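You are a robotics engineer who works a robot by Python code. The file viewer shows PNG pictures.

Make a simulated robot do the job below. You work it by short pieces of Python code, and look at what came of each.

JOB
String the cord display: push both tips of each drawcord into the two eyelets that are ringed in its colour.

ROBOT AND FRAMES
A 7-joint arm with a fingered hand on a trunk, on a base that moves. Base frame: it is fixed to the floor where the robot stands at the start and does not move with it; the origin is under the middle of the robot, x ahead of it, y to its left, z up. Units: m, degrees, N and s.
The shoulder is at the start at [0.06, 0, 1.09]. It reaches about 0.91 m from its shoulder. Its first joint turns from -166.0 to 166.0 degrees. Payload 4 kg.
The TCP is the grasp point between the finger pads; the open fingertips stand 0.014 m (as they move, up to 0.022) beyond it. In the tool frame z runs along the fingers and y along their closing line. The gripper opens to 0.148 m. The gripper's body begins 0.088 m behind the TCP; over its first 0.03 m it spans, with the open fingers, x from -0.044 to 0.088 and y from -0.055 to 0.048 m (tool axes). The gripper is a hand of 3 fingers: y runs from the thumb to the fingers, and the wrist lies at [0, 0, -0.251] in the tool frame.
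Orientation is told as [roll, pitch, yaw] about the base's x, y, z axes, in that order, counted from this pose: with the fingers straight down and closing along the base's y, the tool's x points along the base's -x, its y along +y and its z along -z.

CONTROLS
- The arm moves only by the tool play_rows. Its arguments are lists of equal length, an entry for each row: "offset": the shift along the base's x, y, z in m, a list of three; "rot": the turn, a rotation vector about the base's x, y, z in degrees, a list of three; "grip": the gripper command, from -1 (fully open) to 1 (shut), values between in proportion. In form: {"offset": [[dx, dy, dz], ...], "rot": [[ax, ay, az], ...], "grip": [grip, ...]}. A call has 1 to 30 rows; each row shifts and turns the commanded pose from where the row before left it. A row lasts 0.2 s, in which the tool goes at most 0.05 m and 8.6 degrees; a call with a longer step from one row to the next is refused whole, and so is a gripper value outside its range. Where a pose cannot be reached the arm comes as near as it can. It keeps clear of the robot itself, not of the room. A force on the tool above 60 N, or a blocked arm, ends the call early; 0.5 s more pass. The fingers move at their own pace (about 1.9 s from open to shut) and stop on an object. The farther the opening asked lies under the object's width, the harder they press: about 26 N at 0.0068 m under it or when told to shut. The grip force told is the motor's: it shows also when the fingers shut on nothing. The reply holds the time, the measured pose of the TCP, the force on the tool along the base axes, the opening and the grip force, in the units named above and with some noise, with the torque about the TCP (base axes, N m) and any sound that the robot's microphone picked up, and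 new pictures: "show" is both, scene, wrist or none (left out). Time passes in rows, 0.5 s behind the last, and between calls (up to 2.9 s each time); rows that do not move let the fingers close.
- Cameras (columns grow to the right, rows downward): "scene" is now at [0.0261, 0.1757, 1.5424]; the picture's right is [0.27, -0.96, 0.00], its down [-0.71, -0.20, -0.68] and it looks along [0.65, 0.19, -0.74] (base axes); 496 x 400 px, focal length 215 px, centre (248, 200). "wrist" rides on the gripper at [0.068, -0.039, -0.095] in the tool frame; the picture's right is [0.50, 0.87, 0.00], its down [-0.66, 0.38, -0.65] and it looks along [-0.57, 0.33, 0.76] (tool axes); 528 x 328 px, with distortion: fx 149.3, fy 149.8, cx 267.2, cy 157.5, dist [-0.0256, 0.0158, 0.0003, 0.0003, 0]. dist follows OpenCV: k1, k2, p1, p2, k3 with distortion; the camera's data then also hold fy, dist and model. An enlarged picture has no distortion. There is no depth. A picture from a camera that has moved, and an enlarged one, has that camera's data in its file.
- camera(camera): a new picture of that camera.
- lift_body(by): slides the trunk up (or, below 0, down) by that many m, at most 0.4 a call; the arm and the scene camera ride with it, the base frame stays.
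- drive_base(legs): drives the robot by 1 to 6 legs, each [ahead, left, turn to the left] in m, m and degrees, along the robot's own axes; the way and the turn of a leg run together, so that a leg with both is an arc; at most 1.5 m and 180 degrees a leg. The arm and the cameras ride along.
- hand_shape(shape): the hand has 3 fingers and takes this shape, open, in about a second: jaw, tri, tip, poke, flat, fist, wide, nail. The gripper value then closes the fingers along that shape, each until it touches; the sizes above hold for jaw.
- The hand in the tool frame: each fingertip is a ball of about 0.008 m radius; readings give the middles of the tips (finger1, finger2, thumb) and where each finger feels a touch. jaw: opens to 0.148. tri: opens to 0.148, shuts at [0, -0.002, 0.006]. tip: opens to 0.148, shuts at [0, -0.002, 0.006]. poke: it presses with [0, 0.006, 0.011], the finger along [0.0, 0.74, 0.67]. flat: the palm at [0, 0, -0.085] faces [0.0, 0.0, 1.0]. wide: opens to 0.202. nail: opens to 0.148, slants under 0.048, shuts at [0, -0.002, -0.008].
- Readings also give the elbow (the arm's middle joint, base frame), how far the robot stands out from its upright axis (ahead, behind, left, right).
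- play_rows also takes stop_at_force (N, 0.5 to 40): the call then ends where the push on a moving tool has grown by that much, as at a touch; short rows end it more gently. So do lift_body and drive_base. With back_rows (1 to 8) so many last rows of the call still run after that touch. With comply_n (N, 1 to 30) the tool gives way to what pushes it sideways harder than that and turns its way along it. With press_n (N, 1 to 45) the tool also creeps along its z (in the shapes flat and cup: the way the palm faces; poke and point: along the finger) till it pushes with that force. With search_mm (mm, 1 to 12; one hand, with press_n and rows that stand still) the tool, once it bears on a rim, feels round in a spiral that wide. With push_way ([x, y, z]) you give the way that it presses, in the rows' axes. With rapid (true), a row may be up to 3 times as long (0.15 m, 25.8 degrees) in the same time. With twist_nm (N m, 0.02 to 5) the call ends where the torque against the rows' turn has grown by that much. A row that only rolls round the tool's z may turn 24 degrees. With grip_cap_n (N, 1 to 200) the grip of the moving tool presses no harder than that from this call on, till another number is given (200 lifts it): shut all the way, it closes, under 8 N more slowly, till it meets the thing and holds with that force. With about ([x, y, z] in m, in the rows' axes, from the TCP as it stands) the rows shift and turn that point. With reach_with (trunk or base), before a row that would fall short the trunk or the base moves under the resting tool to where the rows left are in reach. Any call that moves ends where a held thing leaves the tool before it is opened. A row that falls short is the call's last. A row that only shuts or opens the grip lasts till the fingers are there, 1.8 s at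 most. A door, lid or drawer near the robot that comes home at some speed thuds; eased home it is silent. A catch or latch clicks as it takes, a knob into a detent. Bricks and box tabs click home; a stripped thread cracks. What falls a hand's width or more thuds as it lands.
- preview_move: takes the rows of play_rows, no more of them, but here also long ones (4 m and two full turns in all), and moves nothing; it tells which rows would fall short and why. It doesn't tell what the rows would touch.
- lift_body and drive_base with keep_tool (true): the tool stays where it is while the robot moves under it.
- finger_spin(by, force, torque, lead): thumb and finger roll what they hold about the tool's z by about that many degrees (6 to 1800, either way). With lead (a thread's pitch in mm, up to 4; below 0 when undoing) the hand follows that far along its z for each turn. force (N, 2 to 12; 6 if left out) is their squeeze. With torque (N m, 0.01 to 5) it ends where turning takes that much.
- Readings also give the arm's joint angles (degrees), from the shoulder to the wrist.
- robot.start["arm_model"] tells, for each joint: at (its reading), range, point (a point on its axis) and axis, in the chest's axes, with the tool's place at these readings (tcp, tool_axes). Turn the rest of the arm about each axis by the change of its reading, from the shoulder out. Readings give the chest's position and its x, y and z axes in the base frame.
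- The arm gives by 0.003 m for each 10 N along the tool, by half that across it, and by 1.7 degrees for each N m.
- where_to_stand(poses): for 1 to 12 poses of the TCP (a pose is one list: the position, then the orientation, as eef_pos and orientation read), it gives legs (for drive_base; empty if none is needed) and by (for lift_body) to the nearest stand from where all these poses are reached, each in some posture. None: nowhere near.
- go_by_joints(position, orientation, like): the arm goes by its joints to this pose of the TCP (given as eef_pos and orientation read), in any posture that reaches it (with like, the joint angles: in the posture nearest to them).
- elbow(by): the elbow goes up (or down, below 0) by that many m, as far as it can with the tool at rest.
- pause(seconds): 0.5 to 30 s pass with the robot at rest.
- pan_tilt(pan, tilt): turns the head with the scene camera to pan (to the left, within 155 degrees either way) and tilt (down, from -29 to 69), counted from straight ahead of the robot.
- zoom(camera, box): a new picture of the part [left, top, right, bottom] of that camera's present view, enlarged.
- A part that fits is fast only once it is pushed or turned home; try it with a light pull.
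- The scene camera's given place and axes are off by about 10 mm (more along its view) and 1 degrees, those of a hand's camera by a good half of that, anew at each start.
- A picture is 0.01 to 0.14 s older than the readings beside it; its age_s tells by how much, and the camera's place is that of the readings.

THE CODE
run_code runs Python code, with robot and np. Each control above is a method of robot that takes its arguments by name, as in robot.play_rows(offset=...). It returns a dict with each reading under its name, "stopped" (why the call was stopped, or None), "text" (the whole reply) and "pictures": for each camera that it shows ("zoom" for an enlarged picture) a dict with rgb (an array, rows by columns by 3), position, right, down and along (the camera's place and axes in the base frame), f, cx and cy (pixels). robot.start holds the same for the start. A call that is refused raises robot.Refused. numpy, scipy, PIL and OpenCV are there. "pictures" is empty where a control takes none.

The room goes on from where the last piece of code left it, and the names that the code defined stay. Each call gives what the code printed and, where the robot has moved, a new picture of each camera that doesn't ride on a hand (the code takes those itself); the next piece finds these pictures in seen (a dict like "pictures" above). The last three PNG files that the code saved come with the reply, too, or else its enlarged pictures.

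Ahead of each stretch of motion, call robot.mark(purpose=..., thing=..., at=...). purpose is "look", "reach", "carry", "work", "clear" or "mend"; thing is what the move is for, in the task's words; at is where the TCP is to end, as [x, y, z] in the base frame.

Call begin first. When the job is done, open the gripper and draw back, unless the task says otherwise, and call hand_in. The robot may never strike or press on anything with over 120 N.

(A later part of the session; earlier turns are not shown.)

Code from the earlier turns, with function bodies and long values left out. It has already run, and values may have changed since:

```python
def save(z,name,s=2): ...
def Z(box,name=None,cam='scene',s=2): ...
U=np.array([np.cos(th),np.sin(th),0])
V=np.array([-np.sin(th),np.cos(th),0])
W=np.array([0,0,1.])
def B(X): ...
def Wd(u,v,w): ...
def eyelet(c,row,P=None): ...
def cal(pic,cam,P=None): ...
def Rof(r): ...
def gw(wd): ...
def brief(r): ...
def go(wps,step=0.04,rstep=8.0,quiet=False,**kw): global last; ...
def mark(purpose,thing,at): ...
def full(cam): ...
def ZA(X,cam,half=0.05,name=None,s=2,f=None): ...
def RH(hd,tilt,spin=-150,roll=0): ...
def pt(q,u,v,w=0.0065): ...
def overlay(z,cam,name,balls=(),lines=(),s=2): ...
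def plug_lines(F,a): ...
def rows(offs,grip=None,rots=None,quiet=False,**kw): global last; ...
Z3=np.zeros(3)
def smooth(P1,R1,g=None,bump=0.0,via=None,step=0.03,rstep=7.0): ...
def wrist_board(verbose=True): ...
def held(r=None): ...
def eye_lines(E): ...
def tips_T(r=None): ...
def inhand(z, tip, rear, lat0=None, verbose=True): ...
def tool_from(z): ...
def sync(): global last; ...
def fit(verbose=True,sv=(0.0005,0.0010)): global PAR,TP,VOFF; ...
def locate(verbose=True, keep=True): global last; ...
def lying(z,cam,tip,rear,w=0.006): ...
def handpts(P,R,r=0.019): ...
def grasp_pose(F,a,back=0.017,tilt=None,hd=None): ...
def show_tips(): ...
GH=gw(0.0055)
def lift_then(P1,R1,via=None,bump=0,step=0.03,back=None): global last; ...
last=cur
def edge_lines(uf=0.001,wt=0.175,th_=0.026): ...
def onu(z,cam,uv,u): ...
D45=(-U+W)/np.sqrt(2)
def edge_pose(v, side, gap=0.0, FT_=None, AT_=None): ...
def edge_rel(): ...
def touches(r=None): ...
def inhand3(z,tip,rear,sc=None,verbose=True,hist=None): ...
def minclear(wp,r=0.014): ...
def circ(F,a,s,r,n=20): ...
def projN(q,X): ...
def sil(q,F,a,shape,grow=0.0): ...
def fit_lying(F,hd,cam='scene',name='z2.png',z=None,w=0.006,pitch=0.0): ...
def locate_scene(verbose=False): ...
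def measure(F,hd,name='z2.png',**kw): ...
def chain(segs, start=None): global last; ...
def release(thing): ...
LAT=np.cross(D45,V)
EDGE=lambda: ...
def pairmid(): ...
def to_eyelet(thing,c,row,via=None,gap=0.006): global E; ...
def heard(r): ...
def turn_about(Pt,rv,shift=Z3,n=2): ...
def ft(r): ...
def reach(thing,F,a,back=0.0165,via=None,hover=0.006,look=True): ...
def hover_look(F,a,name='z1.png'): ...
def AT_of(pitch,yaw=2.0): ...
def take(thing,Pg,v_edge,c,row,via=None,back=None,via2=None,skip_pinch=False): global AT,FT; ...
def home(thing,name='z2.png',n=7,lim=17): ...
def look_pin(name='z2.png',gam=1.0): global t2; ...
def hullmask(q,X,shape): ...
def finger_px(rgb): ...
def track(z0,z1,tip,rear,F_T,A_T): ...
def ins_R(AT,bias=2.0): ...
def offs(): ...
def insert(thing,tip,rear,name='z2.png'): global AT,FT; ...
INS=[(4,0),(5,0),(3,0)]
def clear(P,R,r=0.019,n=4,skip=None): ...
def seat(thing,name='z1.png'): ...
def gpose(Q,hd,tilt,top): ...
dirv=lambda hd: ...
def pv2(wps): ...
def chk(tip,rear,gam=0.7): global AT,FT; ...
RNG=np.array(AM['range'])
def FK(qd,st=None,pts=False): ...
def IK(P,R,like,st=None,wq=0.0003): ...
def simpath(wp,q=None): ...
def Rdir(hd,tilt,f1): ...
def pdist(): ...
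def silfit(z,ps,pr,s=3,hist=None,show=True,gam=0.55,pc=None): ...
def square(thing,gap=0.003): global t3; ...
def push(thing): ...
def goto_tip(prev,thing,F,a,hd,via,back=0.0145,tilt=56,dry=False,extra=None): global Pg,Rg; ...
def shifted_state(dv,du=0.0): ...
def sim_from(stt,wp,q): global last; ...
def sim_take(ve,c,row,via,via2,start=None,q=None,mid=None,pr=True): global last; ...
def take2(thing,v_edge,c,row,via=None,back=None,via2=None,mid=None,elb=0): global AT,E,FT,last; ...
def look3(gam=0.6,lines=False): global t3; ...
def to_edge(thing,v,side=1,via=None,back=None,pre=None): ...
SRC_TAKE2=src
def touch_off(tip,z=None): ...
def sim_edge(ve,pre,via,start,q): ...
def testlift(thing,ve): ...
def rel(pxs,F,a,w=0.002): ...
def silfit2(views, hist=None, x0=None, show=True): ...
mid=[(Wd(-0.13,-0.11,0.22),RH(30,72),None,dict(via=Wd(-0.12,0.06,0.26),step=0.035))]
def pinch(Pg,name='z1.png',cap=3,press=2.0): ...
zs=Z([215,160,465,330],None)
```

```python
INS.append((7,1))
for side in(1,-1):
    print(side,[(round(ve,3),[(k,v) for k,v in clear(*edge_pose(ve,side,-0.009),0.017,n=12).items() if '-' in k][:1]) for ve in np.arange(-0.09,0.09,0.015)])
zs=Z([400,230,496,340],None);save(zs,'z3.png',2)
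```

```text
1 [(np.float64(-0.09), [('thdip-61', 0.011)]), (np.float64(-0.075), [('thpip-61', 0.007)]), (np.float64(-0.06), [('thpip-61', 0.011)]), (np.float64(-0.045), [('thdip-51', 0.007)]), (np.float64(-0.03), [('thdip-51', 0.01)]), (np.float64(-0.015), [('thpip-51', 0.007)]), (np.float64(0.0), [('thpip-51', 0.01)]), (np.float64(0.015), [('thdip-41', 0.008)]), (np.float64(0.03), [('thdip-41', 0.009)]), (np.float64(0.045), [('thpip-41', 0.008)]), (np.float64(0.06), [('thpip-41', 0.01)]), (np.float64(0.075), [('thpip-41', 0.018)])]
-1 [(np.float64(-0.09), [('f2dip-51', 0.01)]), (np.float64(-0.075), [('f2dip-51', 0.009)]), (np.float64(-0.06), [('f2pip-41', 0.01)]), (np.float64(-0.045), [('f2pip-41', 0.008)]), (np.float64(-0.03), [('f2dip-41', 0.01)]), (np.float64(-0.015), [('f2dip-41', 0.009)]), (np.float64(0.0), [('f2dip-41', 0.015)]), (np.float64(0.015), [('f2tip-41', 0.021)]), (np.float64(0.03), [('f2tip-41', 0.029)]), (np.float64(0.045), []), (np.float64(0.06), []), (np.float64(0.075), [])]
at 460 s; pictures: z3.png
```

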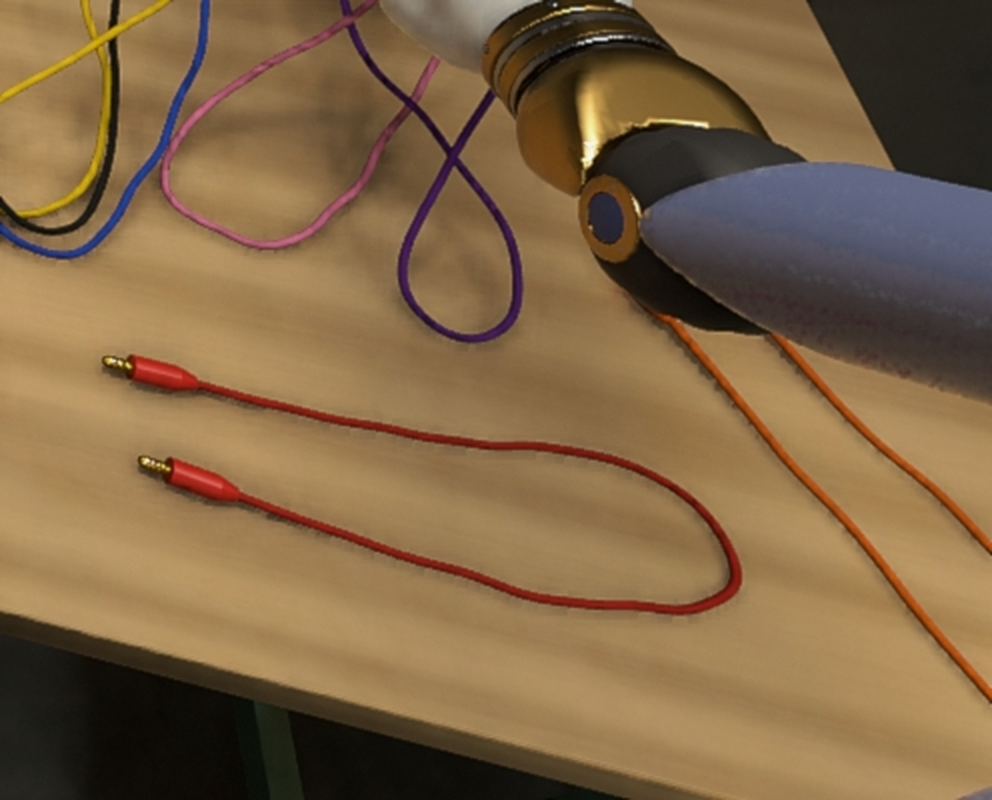

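```python
ho=25;ao=dirv(ho);Fo=Wd(-0.155,-0.321,0.006)
Pg,Rg=grasp_pose(Fo,ao,0.014,hd=ho);P0=np.array(last['eef_pos']);st=(P0-U*0.04+W*0.014,Rof(last))
wp=chain([(Pg+W*0.04,Rg,gw(0.022),dict(via=Wd(-0.16,-0.29,0.2),step=0.035))],start=st);t=pv2([(st[0],None,None)]+wp+[(Pg-W*0.003,None,None)]);qq=simpath([(st[0],None)]+wp+[(Pg,None)]);print(t,qq[-1],minclear(wp,0.019))
qs=sim_take(0.0,3,1,Wd(-0.17,-0.15,0.25),Wd(-0.09,0.03,0.19),start=(Pg,Rg),q=qq[-1])
if t.startswith('every'):
    go(release('pink drawcord'),quiet=True);mark('reach','orange drawcord',Pg)
    r=go(wp,rstep=8.5);z=hover_look(Fo,ao)
    zo=ZA(Fo-0.01*ao,'wrist',0.05);save(zo,'z2.png',2)
```

```text
every row is in reach [  67.   71.   13.   65. -126.  -58.  115.] [('f1tip', 0.06), ('f1tip', 0.081), ('f1tip', 0.102), ('f1tip', 0.121), ('f1tip', 0.134), ('f1tip', 0.143), ('f1tip', 0.148)]
0.0 17 14 edge [  45.   63.   33.   62. -140.  -69.   78.] end [ 49.  64.  52. 125.  -3. -64.  13.] max j6 -30.0 [('f2tip', 0.016), ('f2dip-41', 0.018), ('f2dip-41', 0.018)]
t 464.2 B [-0.1703 -0.3254  0.0563] ori [ 36.3  46.  -78.4] F [-0.4, 0.4, 0.2] T [0.03, 0.03, 0.0] w 0.0218 gf 0.1 stop None
    fingertips: [[0.0154, 0.0095, 0.0054], [-0.0151, 0.0098, 0.0059], [-0.0001, -0.0188, 0.0063]]
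    joint angles: [67.1, 65.9, 12.9, 68.3, -125.7, -59.1, 117.2]
    joints allow a turn about the tool's z of: [60.0, -300.0]
   tips [[-0.1547, -0.3209, 0.0687], [-0.1611, -0.3409, 0.0466], [-0.1751, -0.3118, 0.0454]]
at 464 s; pictures: scene, z1.png, z2.png
```

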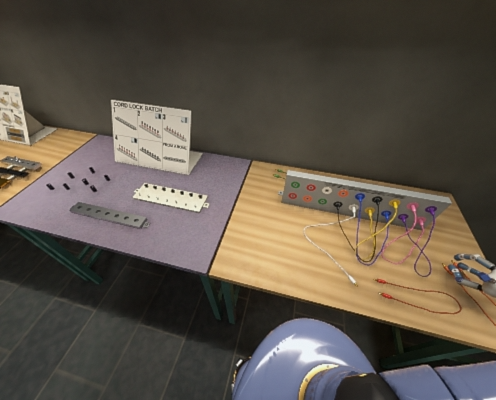

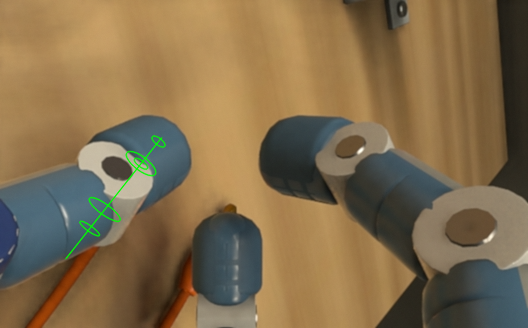

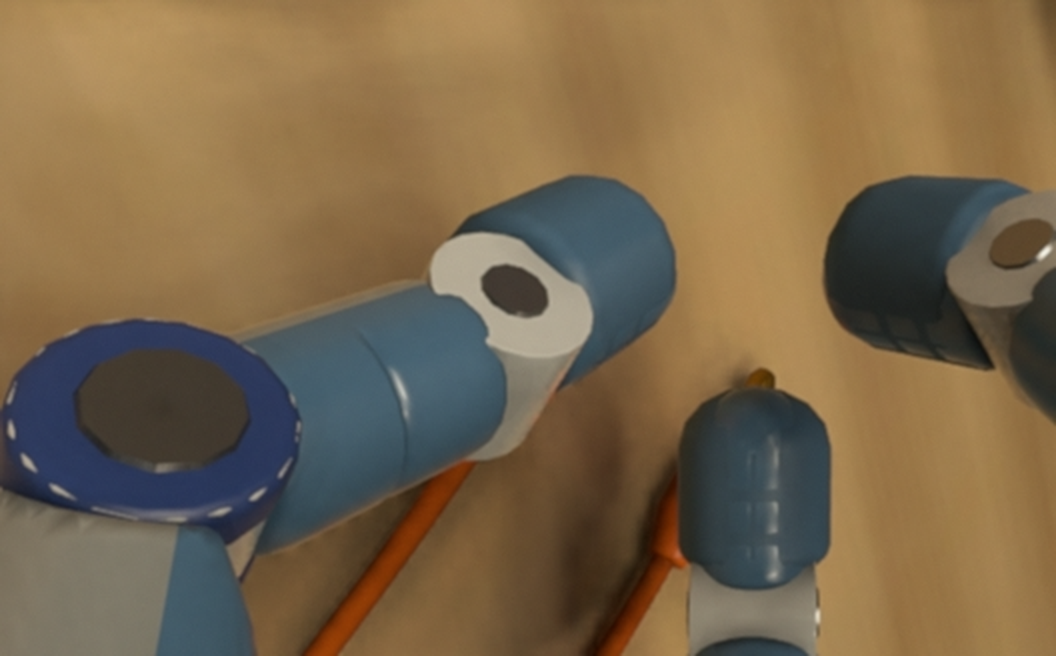

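```python
fs=locate_scene();zs=fs(ZA(Fo,'scene',0.06));overlay(zs,'scene','z2.png',lines=plug_lines(Fo,ao))
q=cal(zo,'wrist');print([B(pt(q,*p,w_)).round(4) for p,w_ in[((760,378),0.006),((668,560),0.006),((455,470),0.004),((320,650),0.003)]])
```

```text
[array([-0.1211, -0.3538,  0.006 ]), array([-0.1532, -0.3739,  0.006 ]), array([-0.1824, -0.3402,  0.004 ]), array([-0.2091, -0.3538,  0.003 ])]
at 464 s; pictures: z2.png
```

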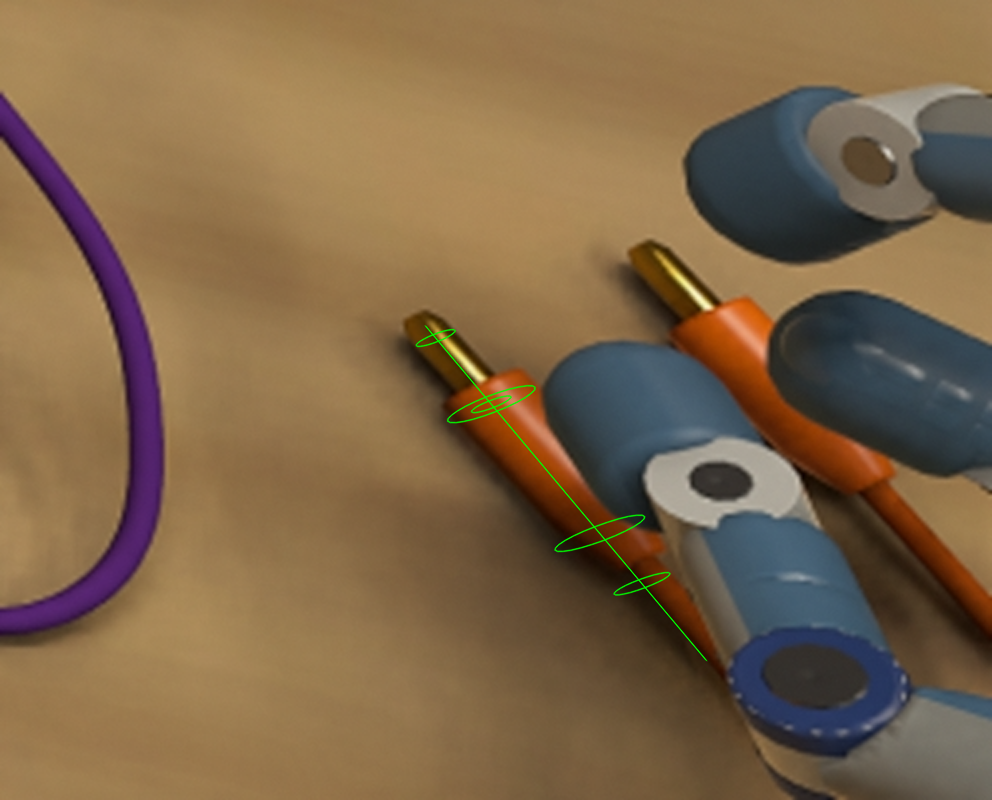

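```python
Fo,ao,ho=lying(zs,'scene',(430,331),(638,556))
Pg,Rg=grasp_pose(Fo,ao,0.0138,hd=ho)
r=go(chain([(Pg+W*0.02,Rg,None,{}),(Pg+W*0.007,Rg,None,dict(step=0.008))]),quiet=True);z=hover_look(Fo,ao,'z2.png')
print(pinch(Pg,press=2.3))
```

```text
F [-0.1529 -0.3209  0.006 ] hd 29.4 len 0.0366
   tips [[-0.1523, -0.3201, 0.04], [-0.1571, -0.3406, 0.018], [-0.1732, -0.3127, 0.0166]]
t 1.8 f0 1.9 pinch dist 0.0244 h 0.0108 [True, True] top touch False gf 3.2 w 0.01 Fz 0.1 None
   tips [[-0.1587, -0.3249, 0.0226], [-0.1588, -0.3391, 0.01], [-0.1709, -0.3179, 0.0086]]
True
at 468 s; pictures: scene, z2.png, z1.png
```

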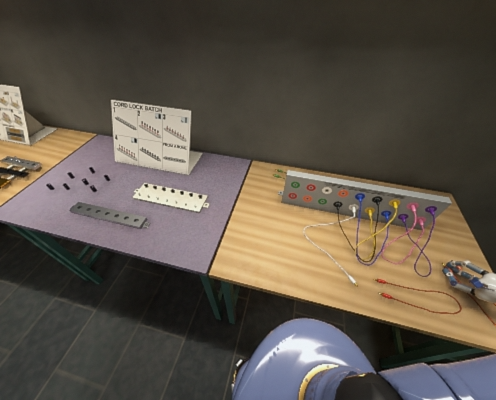

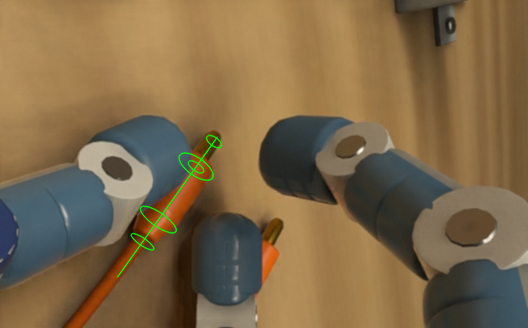

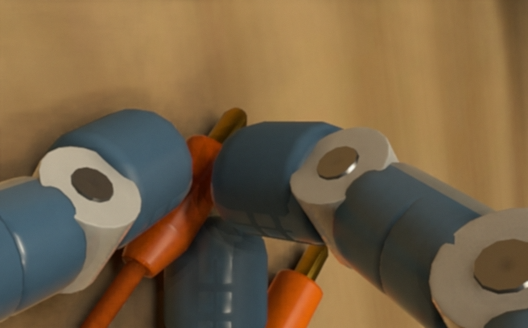

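```python
wp,Pe=to_edge('orange drawcord',-0.03,via=Wd(-0.18,-0.2,0.26));qs=simpath(wp);print(pv2(wp+[(Pe-D45*0.017,None,None)]),len(wp),qs[::3],qs[-1],minclear(wp))
```

```text
every row is in reach 16 [[  65.   74.   11.   58. -128.  -64.  117.]
 [  67.   66.   14.   66. -129.  -67.  109.]
 [  67.   58.   19.   73. -130.  -70.   99.]
 [  63.   54.   24.   76. -131.  -71.   91.]
 [  56.   57.   28.   71. -134.  -71.   84.]
 [  45.   66.   30.   56. -139.  -74.   79.]] [  45.   66.   30.   56. -139.  -74.   79.] [('f1tip', 0.149), ('f1tip', 0.149), ('f1tip', 0.148), ('f1tip', 0.148), ('f2tip', 0.146), ('f2tip', 0.141), ('f2tip', 0.135), ('f2tip', 0.126), ('f2dip', 0.114), ('f2dip', 0.102), ('f2dip', 0.088), ('f2dip', 0.074), ('f2dip', 0.058), ('f2tip', 0.042), ('f2tip', 0.024), ('f2tip', 0.009)]
at 468 s; pictures: scene
```

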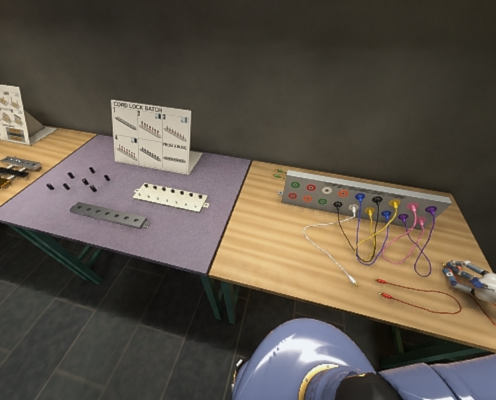

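```python
print(take2('orange drawcord',-0.03,3,1,via=Wd(-0.18,-0.2,0.26),via2=Wd(-0.09,0.04,0.215)))
zs=Z([260,160,496,330],None);save(zs,'z3.png',2)
```

```text
at edge 471.5 [44.3, 66.0, 29.2, 55.3, -138.7, -74.9, 78.3] None 2.1
edge lat,up 0.0005 0.0139 dist 0.0221
touch lat,up -0.0022 0.0087 F 2.2
pressed lat,up 0.0008 0.0011 F [-1.0, -1.0, 3.6] None
seated [True, True, True] 5.7 None
at eyelet 478.5 [46.7, 59.8, 48.2, 125.1, -4.5, -60.5, 18.9] None 5.4
ok
at 478 s; pictures: scene, z1.png, z2.png, z3.png
```

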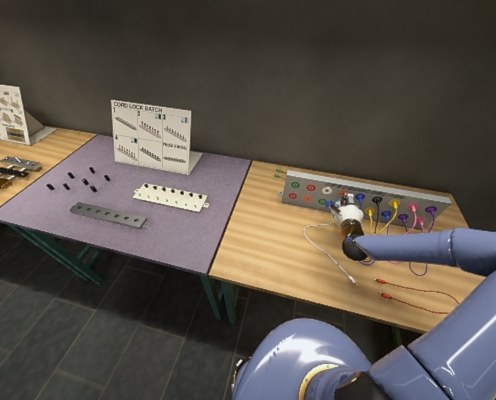

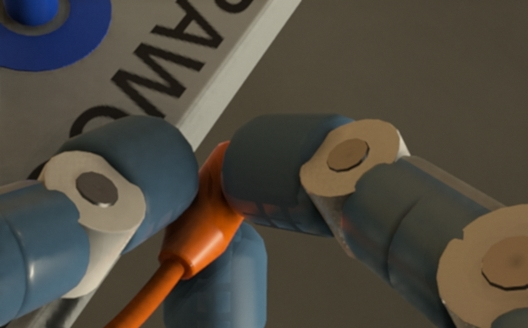

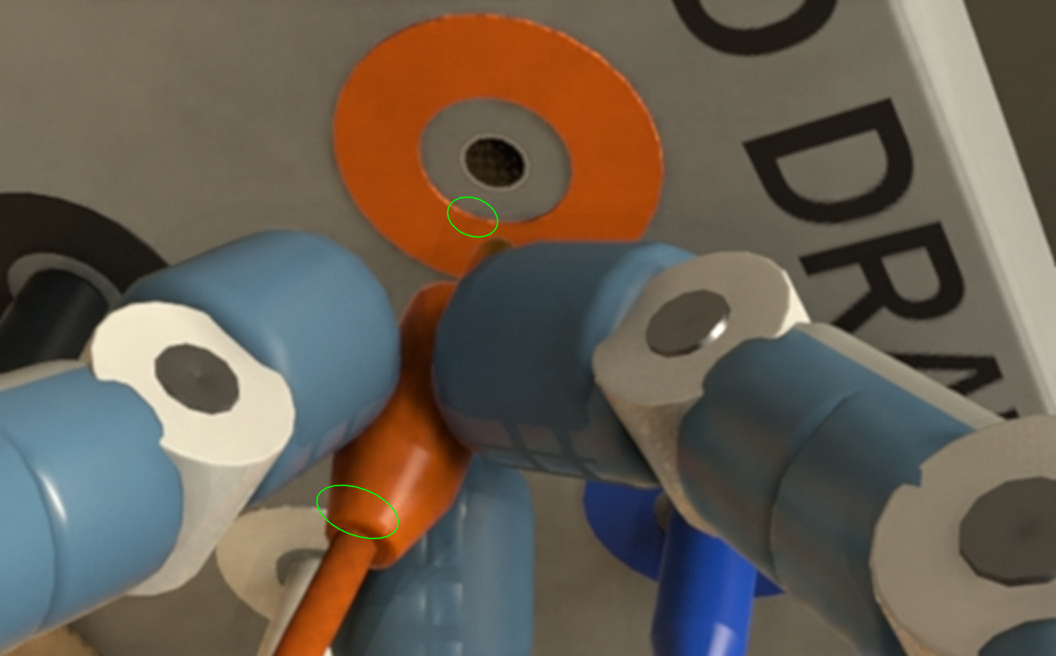

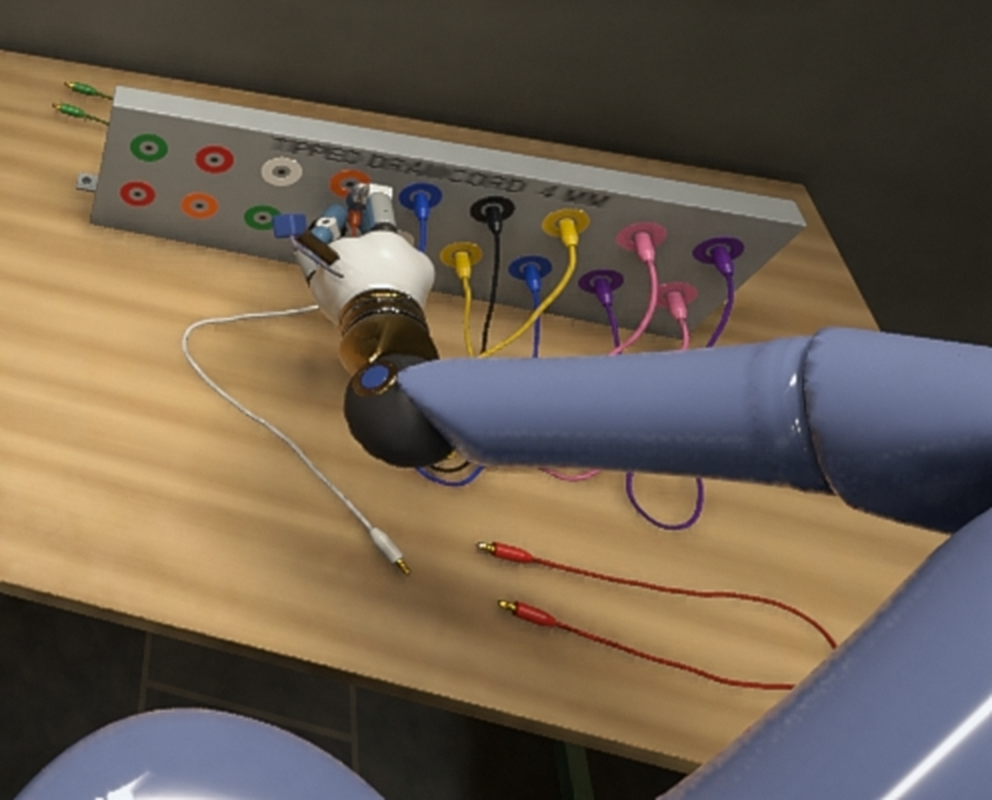

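```python
chk((490,262),(358,544))
```

```text
FT [0.0015 0.0042 0.0184] AT [0.269 0.216 0.939] pitch 70.1 yaw -3.0 tips [[-0.0116, 0.0017, 0.011], [-0.0147, -0.0114, -0.0048], [-0.0166, 0.0114, -0.0037]] res [ 0.  -1.2  0.8  0.3 -0.2  0.7 -0.7  1.4]
off [-8.  -5.  -0.6] hd -2.9 pitch 4.9
hand at home {'f1tip': 0.0, 'f2tip': 0.005, 'thtip': 0.006, 'f1dip': 0.01, 'f2dip': 0.021} el 16.9 palm h 0.159
at 478 s; pictures: z2.png
```

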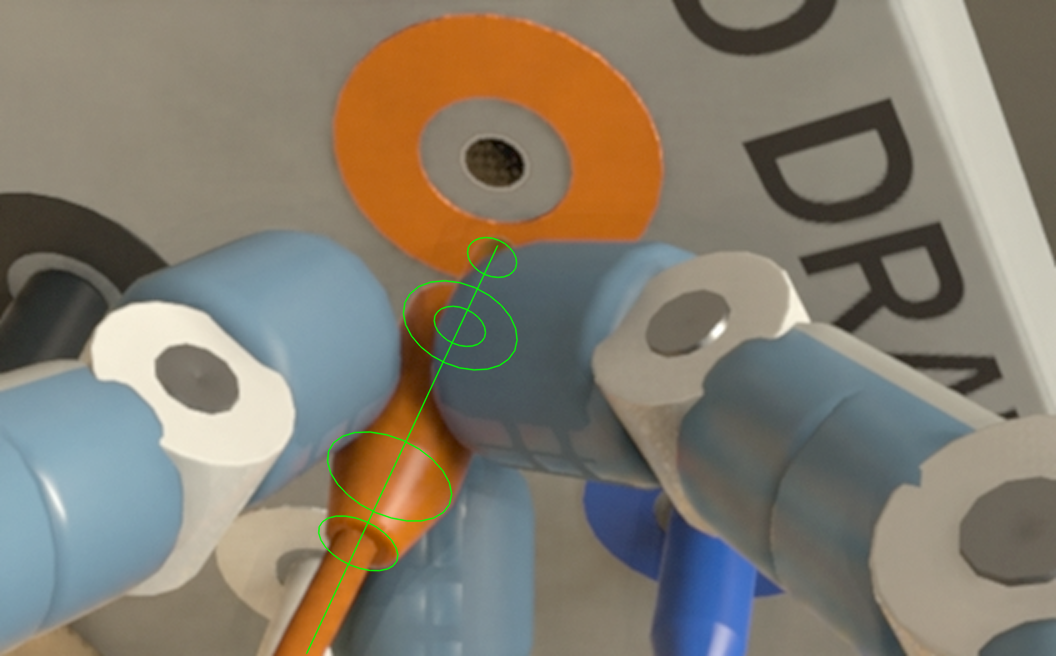

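```python
print(insert('orange drawcord',(490,263),(359,544)))
```

```text
FT [0.0014 0.0043 0.0184] AT [0.263 0.216 0.94 ] pitch 70.3 yaw -3.2 tips [[-0.0117, 0.0017, 0.011], [-0.0146, -0.0113, -0.0049], [-0.0166, 0.0114, -0.0038]] res [ 0.  -1.2  0.8  0.3 -0.2  0.6 -0.7  1.5]
off [-8.  -5.1 -0.7] hd -3.1 pitch 4.6
tracked [[490, 265], [357, 542]]
off [-3.1 -0.3  1. ] hd -0.6 pitch 3.0
stage1 (array([-3.6, -0.5, -0.3]), array([-0.02,  0.02, -0.03])) False off [ 6.1  0.5 -0.3] hd -0.7 pitch 2.8
home (array([-7. , -0.7,  2.1]), array([-0.05, -0.02, -0.02])) ['heard: snap'] False gf 16.7
pull 1.0 [] None
virtual depth 0.014
True
at 485 s; pictures: scene, z1.png, z2.png
```

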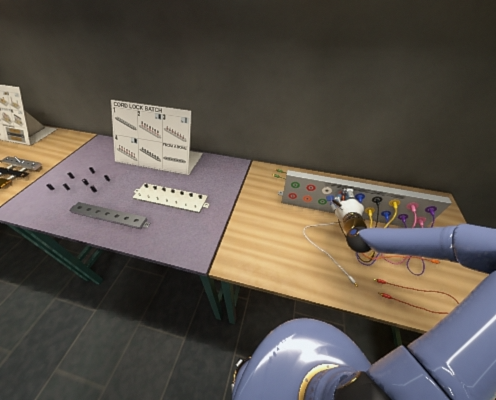

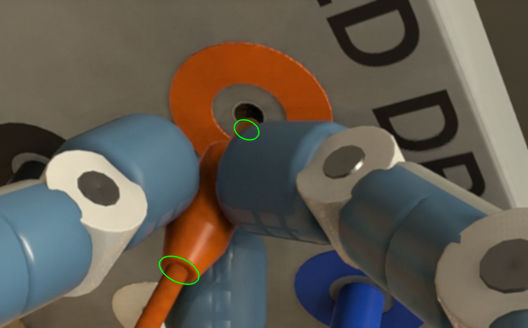

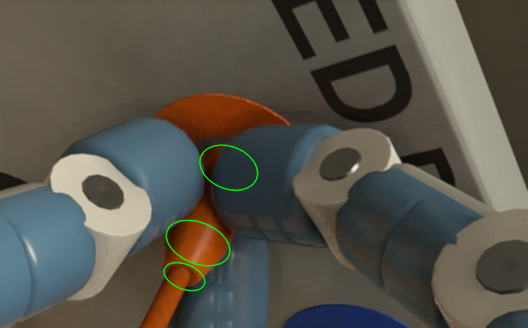

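```python
r=rows([-U*0.0012,Z3,Z3],quiet=True);print('pull',round(np.array(r['mean force'])@U,1),heard(r),r['stopped'])
INS.append((3,1))
zs=Z([370,225,480,305],None);save(zs,'z3.png',2)
save(full('wrist'),'z1.png',2)
```

```text
pull 4.5 [] None
at 486 s; pictures: scene, z3.png, z1.png
```

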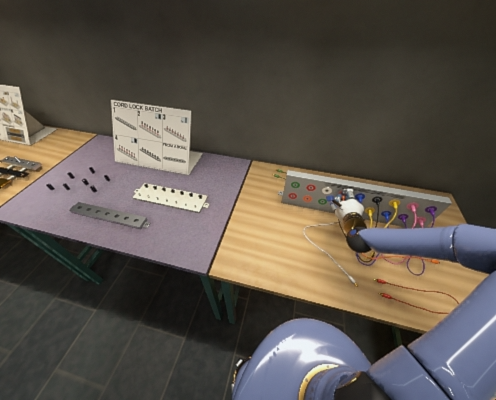

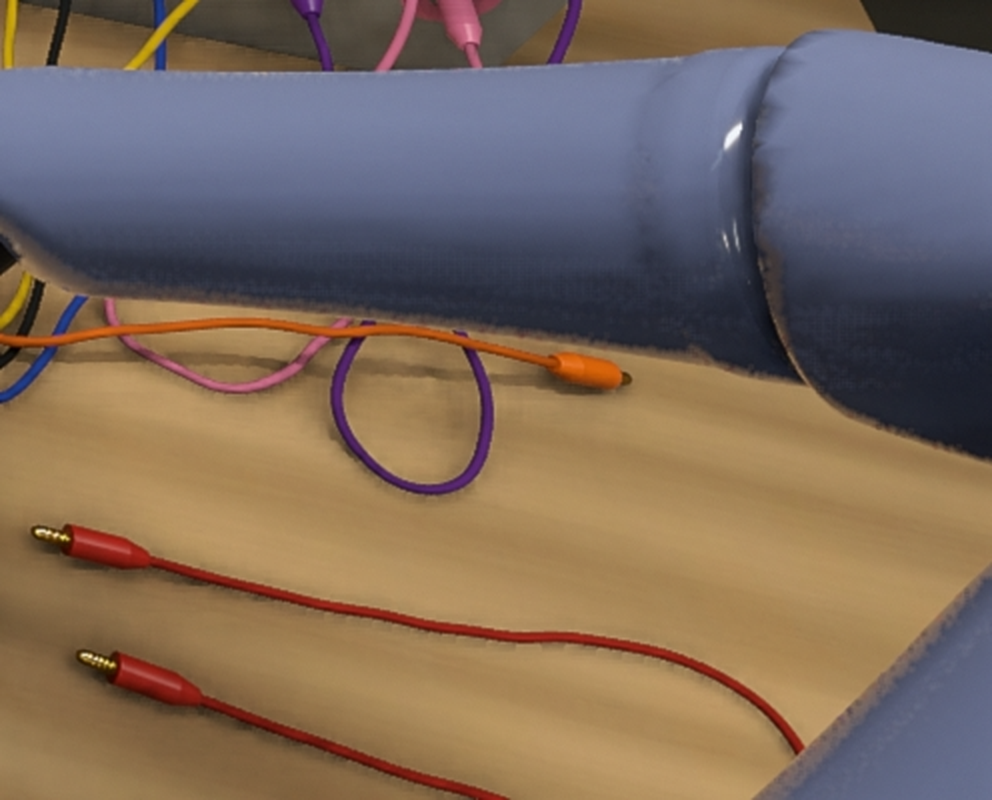

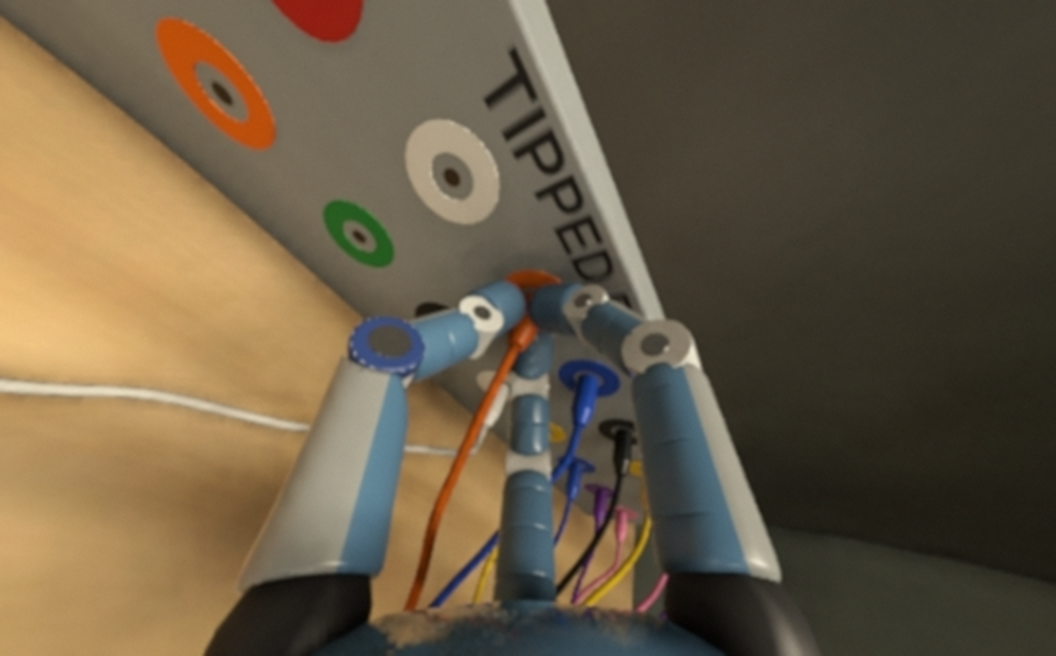

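```python
SIDE=[1]
def seat(thing,name='z1.png'):
    bias=0.0012*SIDE[0]
    P_=np.array(last['eef_pos']);sync();last['eef_pos']=((P_+last['eef_pos'])/2).tolist()
    b=pairmid()-EDGE();lat=b@LAT-bias;up=b@D45
    print('edge lat,up',round(lat,4),round(up,4),'dist',pdist())
    mark('work',thing,np.array(last['eef_pos'])-D45*up)
    n=int(np.ceil((up-0.0075)/0.003))
    r=rows([-D45*(up-0.0075)/n-LAT*lat*0.7*(i==0) for i in range(n)],quiet=True)
    if r['stopped']: brief(r);return False
    P_=np.array(last['eef_pos']);sync();last['eef_pos']=((P_+last['eef_pos'])/2).tolist()
    b=pairmid()-EDGE();lat=b@LAT-bias;up=b@D45;f=np.array(r['wrist_force'])@D45;print('touch lat,up',round(lat,4),round(up,4),'F',round(f,1))
    dl=-LAT*lat*0.6/4;st=-D45*(up+0.0003)/4+dl
    gs=[gw(0.012)]*5 if f>1.2 else [GH,GH]+[gw(0.012)]*3
    r=rows([st]*4+[Z3],gs,quiet=True);sync();b=pairmid()-EDGE();print('pressed lat,up',round(b@LAT,4),round(b@D45,4),'F',r['wrist_force'],r['stopped'])
    r=rows([Z3,Z3,D45*0.005,D45*0.012],1.0,grip_cap_n=8,quiet=True);print('seated',[t is not None for t in touches()],r['grip_force'],r['stopped'])
    if name: z=Z([235,115,315,185],None,'wrist');save(z,name,1)
    return all(t is not None for t in touches())
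exec(SRC_TAKE2.replace("to_edge(thing,v_edge,via","to_edge(thing,v_edge,side=SIDE[0],via"))
def sim_take(ve,c,row,via,via2,start,q,mid=None,pre=None,side=1):
    Pe,Re=edge_pose(ve,side,0.007);wp=chain([(start[0]+W*0.012,None,None,{})]+(pre or [])+[(Pe,Re,None,dict(via=via))],start=start)
    Ri=ins_R(AT_of(72,0));Pi=eyelet(c,row)-U*0.02-Ri@np.array([0.004,0.001,0.0197])
    wp2=chain((mid or [])+[(Pi,Ri,None,dict(via=via2))],start=(Pe+D45*0.005,Re))
    qs=simpath(wp+wp2,q);mc=sorted(minclear(wp)[:-1]+minclear(wp2)[:-1],key=lambda x:x[1])[:3]
    print(ve,len(wp),len(wp2),'edge',qs[len(wp)-1],'end',qs[-1],'max j6',qs[:,5].max(),'lim',np.minimum(qs-RNG[:,0],RNG[:,1]-qs).min(0),mc,clear(*edge_pose(ve,side,-0.009),0.017,n=7));return qs
fs=locate_scene();zo=fs(ZA(Wd(-0.14,-0.28,0.006),'scene',0.04));save(zo,'z2.png',2)
Fo,ao,ho=lying(zs,'scene',(626,379),(552,362))
ex=[(Wd(-0.15,-0.24,0.16),RH(-65,62),None,dict(via=Wd(-0.14,-0.02,0.23),step=0.04))]
goto_tip('orange drawcord','orange drawcord',Fo,ao,ho,None,extra=ex,back=0.0138,dry=True);print(clear(Pg,Rg,n=5))
P0=np.array(last['eef_pos']);st=(P0-U*0.04+W*0.014,Rof(last));qq=simpath([(st[0],None)]+chain(ex+[(Pg,Rg,None,{})],start=st));print(qq[::3]);q=qq[-1]
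mid=[(Wd(-0.14,0.1,0.21),RH(-30,72),None,dict(via=Wd(-0.13,-0.15,0.26),step=0.035))]
qs=sim_take(-0.185,1,0,Wd(-0.14,-0.24,0.22),Wd(-0.13,0.186,0.1),(Pg,Rg),q,mid=mid,side=-1)
```

```text
F [-0.1404 -0.2961  0.006 ] hd -91.2 len 0.0268
every row is in reach 16 [('cam-81', 0.017), ('cam-81', 0.017), ('cam-81', 0.017)] [ 43.  71.  40.  83.  71. -79.  14.]
{'cam-81': 0.019, 'cam-71': 0.024, 'cam': 0.046, 'wrist': 0.077, 'thpip': 0.086}
[[ 50.  56.  50. 129.  -6. -56.  21.]
 [ 55.  42.  55. 137.  19. -62.  23.]
 [ 57.  37.  54. 134.  37. -63.  23.]
 [ 55.  42.  48. 121.  53. -66.  17.]
 [ 49.  56.  43. 104.  62. -74.  16.]
 [ 43.  72.  40.  82.  70. -79.  15.]]
-0.185 10 18 edge [ 39.  60.  52.  88.  58. -78.  49.] end [ 16.  64.  34. 118.   7. -75.  29.] max j6 -75.0 lim [115.  48.  90.  11.  93.  26. 123.] [('cam-81', 0.017), ('thtip', 0.025), ('thtip', 0.04)] {'f2tip': -0.001, 'thtip': -0.0, 'f2dip': 0.009, 'f1tip': 0.01, 'thdip': 0.01, 'f2pip-61': 0.011, 'f2dip-71': 0.015}
at 486 s; pictures: scene, z2.png
```

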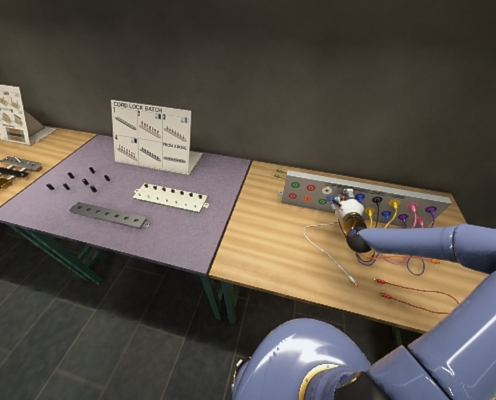

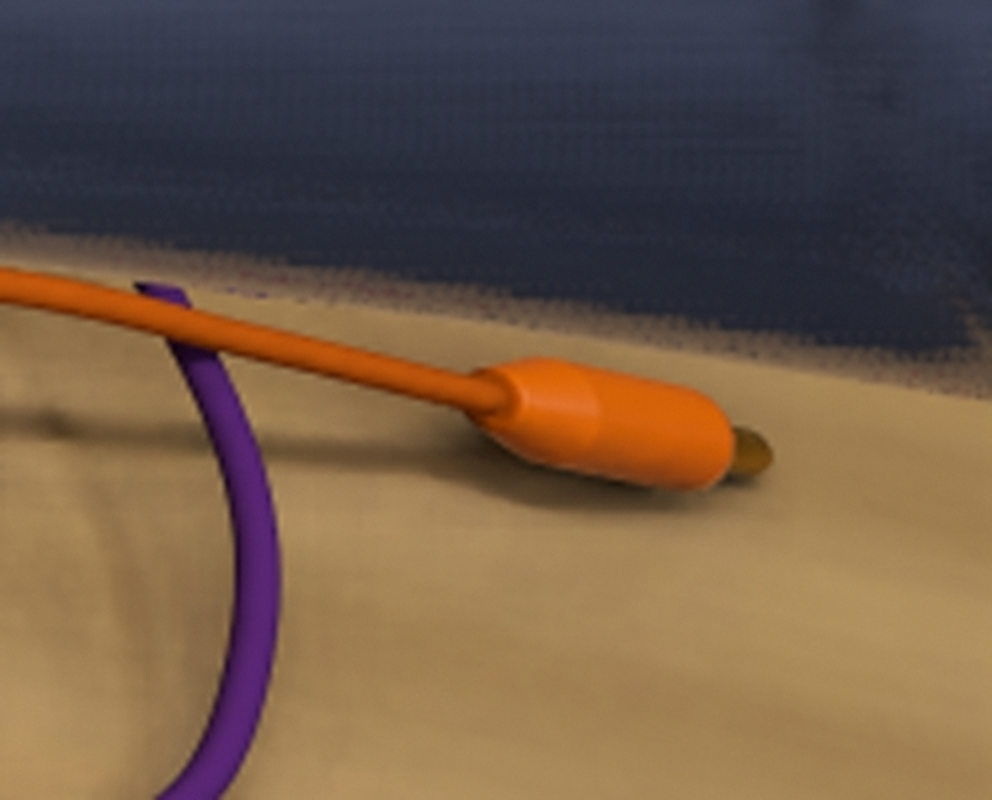

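```python
q=cal(zo,'scene');A=pt(q,745,452,0.003)
for h in(0.010,0.012,0.014):
    Bq=pt(q,495,398,h);a=(A-Bq)/np.linalg.norm(A-Bq);print(h,np.linalg.norm(A-Bq).round(4),B(A-0.0101*a).round(4),np.degrees(np.arctan2(a@V,a@U)).round(1),np.degrees(np.arcsin(a[2])).round(1))
Bq=pt(q,495,398,0.0125);a3=(A-Bq)/np.linalg.norm(A-Bq);Fo=A-0.0101*a3;ho=np.degrees(np.arctan2(a3@V,a3@U));ao=dirv(ho)
ex=[(Wd(-0.15,-0.24,0.16),RH(-62,62),None,dict(via=Wd(-0.14,-0.02,0.23),step=0.04))]
print(goto_tip('orange drawcord','orange drawcord',Fo,ao,ho,None,extra=ex,back=0.0138))
z=hover_look(Fo,a3)
fs=locate_scene();zo=fs(ZA(Fo,'scene',0.06));overlay(zo,'scene','z2.png',lines=plug_lines(Fo,a3))
```

```text
0.01 0.0324 [-0.1399 -0.2989  0.0052] -81.0 -12.5
0.012 0.0346 [-0.1402 -0.299   0.0056] -79.1 -15.1
0.014 0.0369 [-0.1405 -0.2992  0.006 ] -77.3 -17.3
every row is in reach 16 [('f1tip', 0.056), ('cam', 0.064), ('cam', 0.064)] [ 48.  66.  39.  95.  61. -71.  16.]
t 491.3 B [-0.1443 -0.2847  0.0279] ori [ 36.4  46.1 177.8] F [-0.2, 0.6, 0.5] T [0.07, 0.01, 0.0] w 0.0217 gf 0.0 stop None
    fingertips: [[0.0174, 0.0086, 0.006], [-0.0161, 0.0086, 0.0061], [-0.0002, -0.0192, 0.0061]]
    joint angles: [48.2, 65.9, 38.9, 95.2, 60.4, -70.6, 15.9]
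    joints allow a turn about the tool's z of: [200.0, -200.0]
   tips [[-0.1402, -0.3027, 0.0394], [-0.1596, -0.2902, 0.0152], [-0.1283, -0.2838, 0.0153]]
True
   tips [[-0.1402, -0.3028, 0.0396], [-0.1596, -0.2903, 0.0154], [-0.1282, -0.2839, 0.0155]]
at 492 s; pictures: scene, z1.png, z2.png
```

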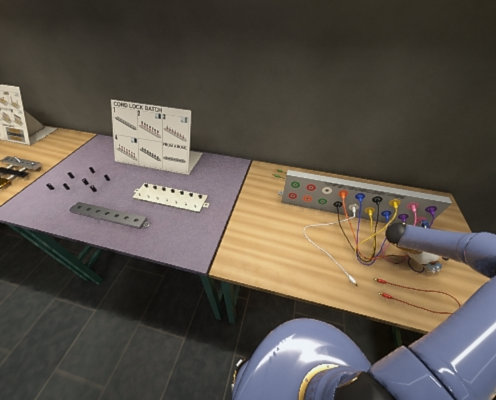

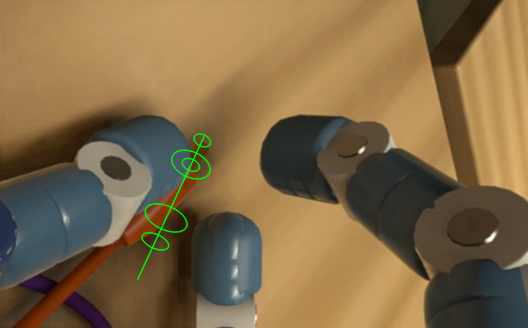

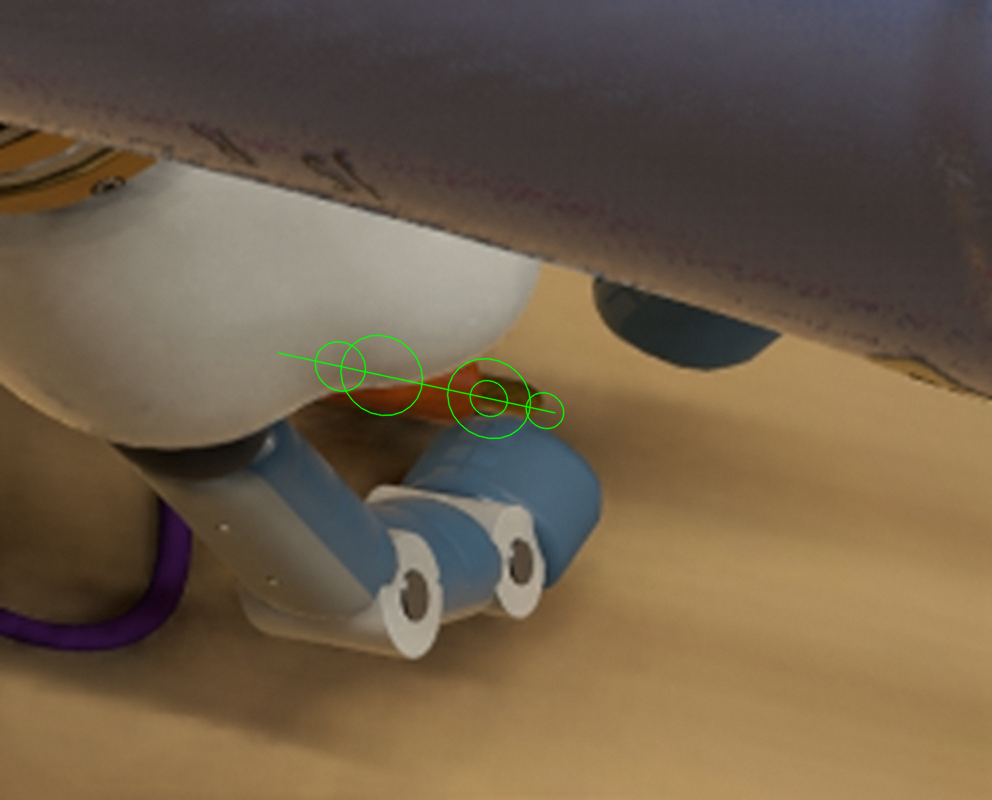

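```python
z=Z([225,120,295,195],None,'wrist');zz=z.copy();zz['rgb']=(255*(z['rgb']/255.)**0.6).astype(np.uint8);save(zz,'z1.png',2)
print(B(pt(cal(zo,'scene'),522,395,0.006)))
```

```text
[-0.13854955 -0.30405747  0.006     ]
at 492 s; pictures: z1.png
```

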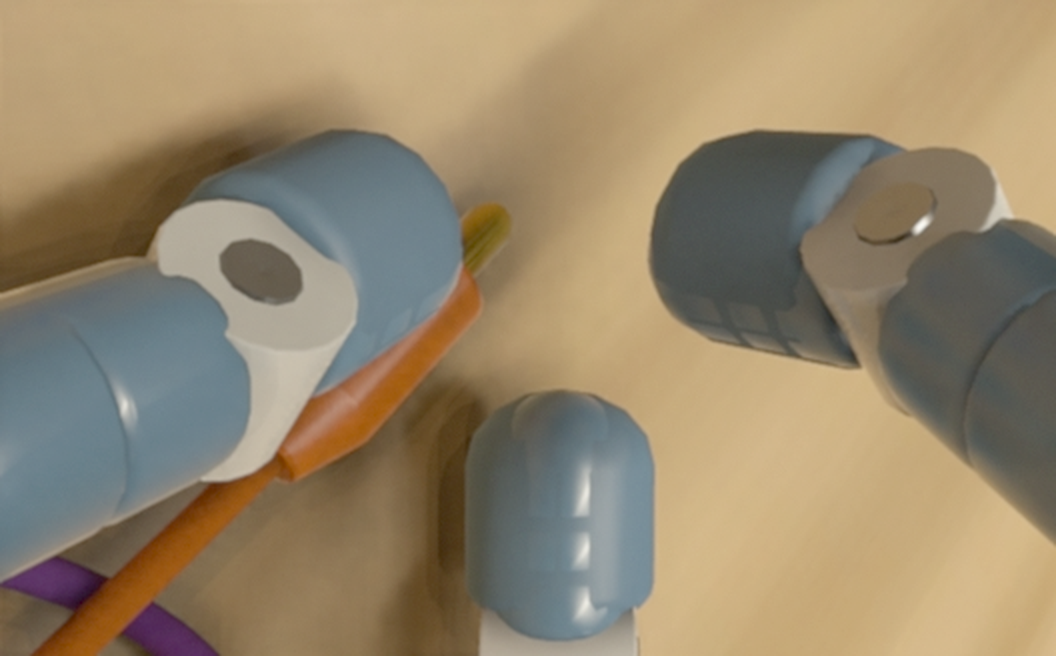

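```python
q=cal(z,'wrist');A=pt(q,487,228,0.0055)
for h in(0.006,0.008,0.010):
    Bq=pt(q,266,460,h);a=(A-Bq)/np.linalg.norm(A-Bq);print(h,np.linalg.norm(A-Bq).round(4),B(A).round(4),B(A-0.0101*a).round(4),np.degrees(np.arctan2(a@V,a@U)).round(1))
Fo,ao,ho=lying(z,'wrist',(487,228),(266,460));overlay(z,'wrist','z2.png',lines=plug_lines(Fo,ao))
```

```text
0.006 0.0372 [-0.1391 -0.3044  0.0055] [-0.1396 -0.2943  0.0056] -86.8
0.008 0.0381 [-0.1391 -0.3044  0.0055] [-0.1393 -0.2943  0.0062] -88.4
0.01 0.0391 [-0.1391 -0.3044  0.0055] [-0.1391 -0.2944  0.0067] -90.0
F [-0.1395 -0.294   0.006 ] hd -86.4 len 0.0368
at 492 s; pictures: z2.png
```

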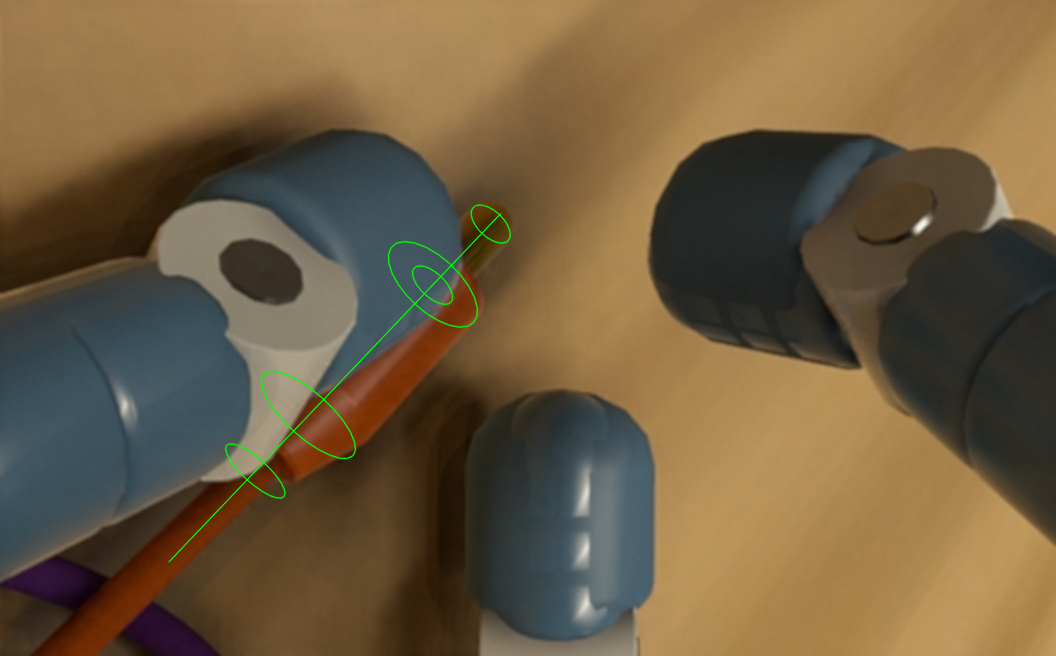

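```python
Pg,Rg=grasp_pose(Fo+ao*0.0004,ao,0.0138,hd=-85);print(clear(Pg,Rg))
r=go([(Pg+W*0.0065,Rg,None)],quiet=True)
print(pinch(Pg,press=2.3))
```

```text
{'cam-71': 0.024, 'cam-81': 0.03, 'cam': 0.054, 'thpip': 0.091}
t 1.9 f0 3.1 pinch dist 0.0214 h 0.0104 [True, True] top touch False gf 2.7 w 0.0082 Fz 0.4 None
   tips [[-0.1391, -0.2886, 0.023], [-0.1516, -0.2828, 0.0109], [-0.1303, -0.2814, 0.0098]]
False
at 495 s; pictures: scene, z1.png
```

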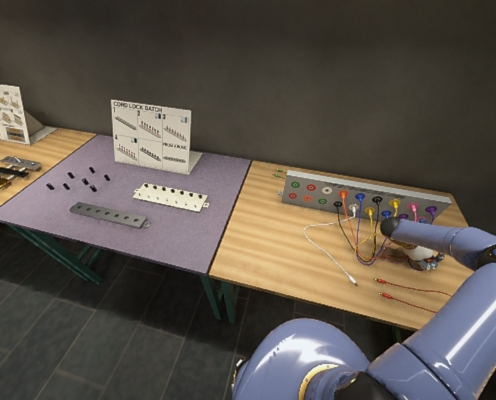

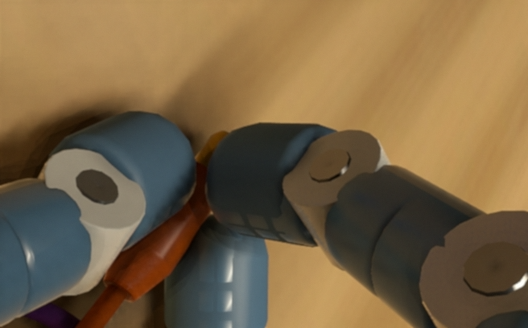

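```python
mark('mend','orange drawcord',Pg-ao*0.006)
rows([Z3,Z3],gw(0.02),quiet=True);print(last['wrist_force'],last.get('touch'))
z=Z([225,120,295,195],None,'wrist');zz=z.copy();zz['rgb']=(255*(z['rgb']/255.)**0.6).astype(np.uint8);save(zz,'z1.png',2);sync();show_tips()
w=full('wrist');w['rgb']=(255*(w['rgb']/255.)**0.6).astype(np.uint8);save(w,'z2.png',2)
```

```text
[0.0, -0.3, 0.7] [None, None, [-0.0046, -0.0194, 0.0152]]
   tips [[-0.1382, -0.2958, 0.0304], [-0.1556, -0.2817, 0.007], [-0.1237, -0.279, 0.0079]]
at 496 s; pictures: scene, z1.png, z2.png
```

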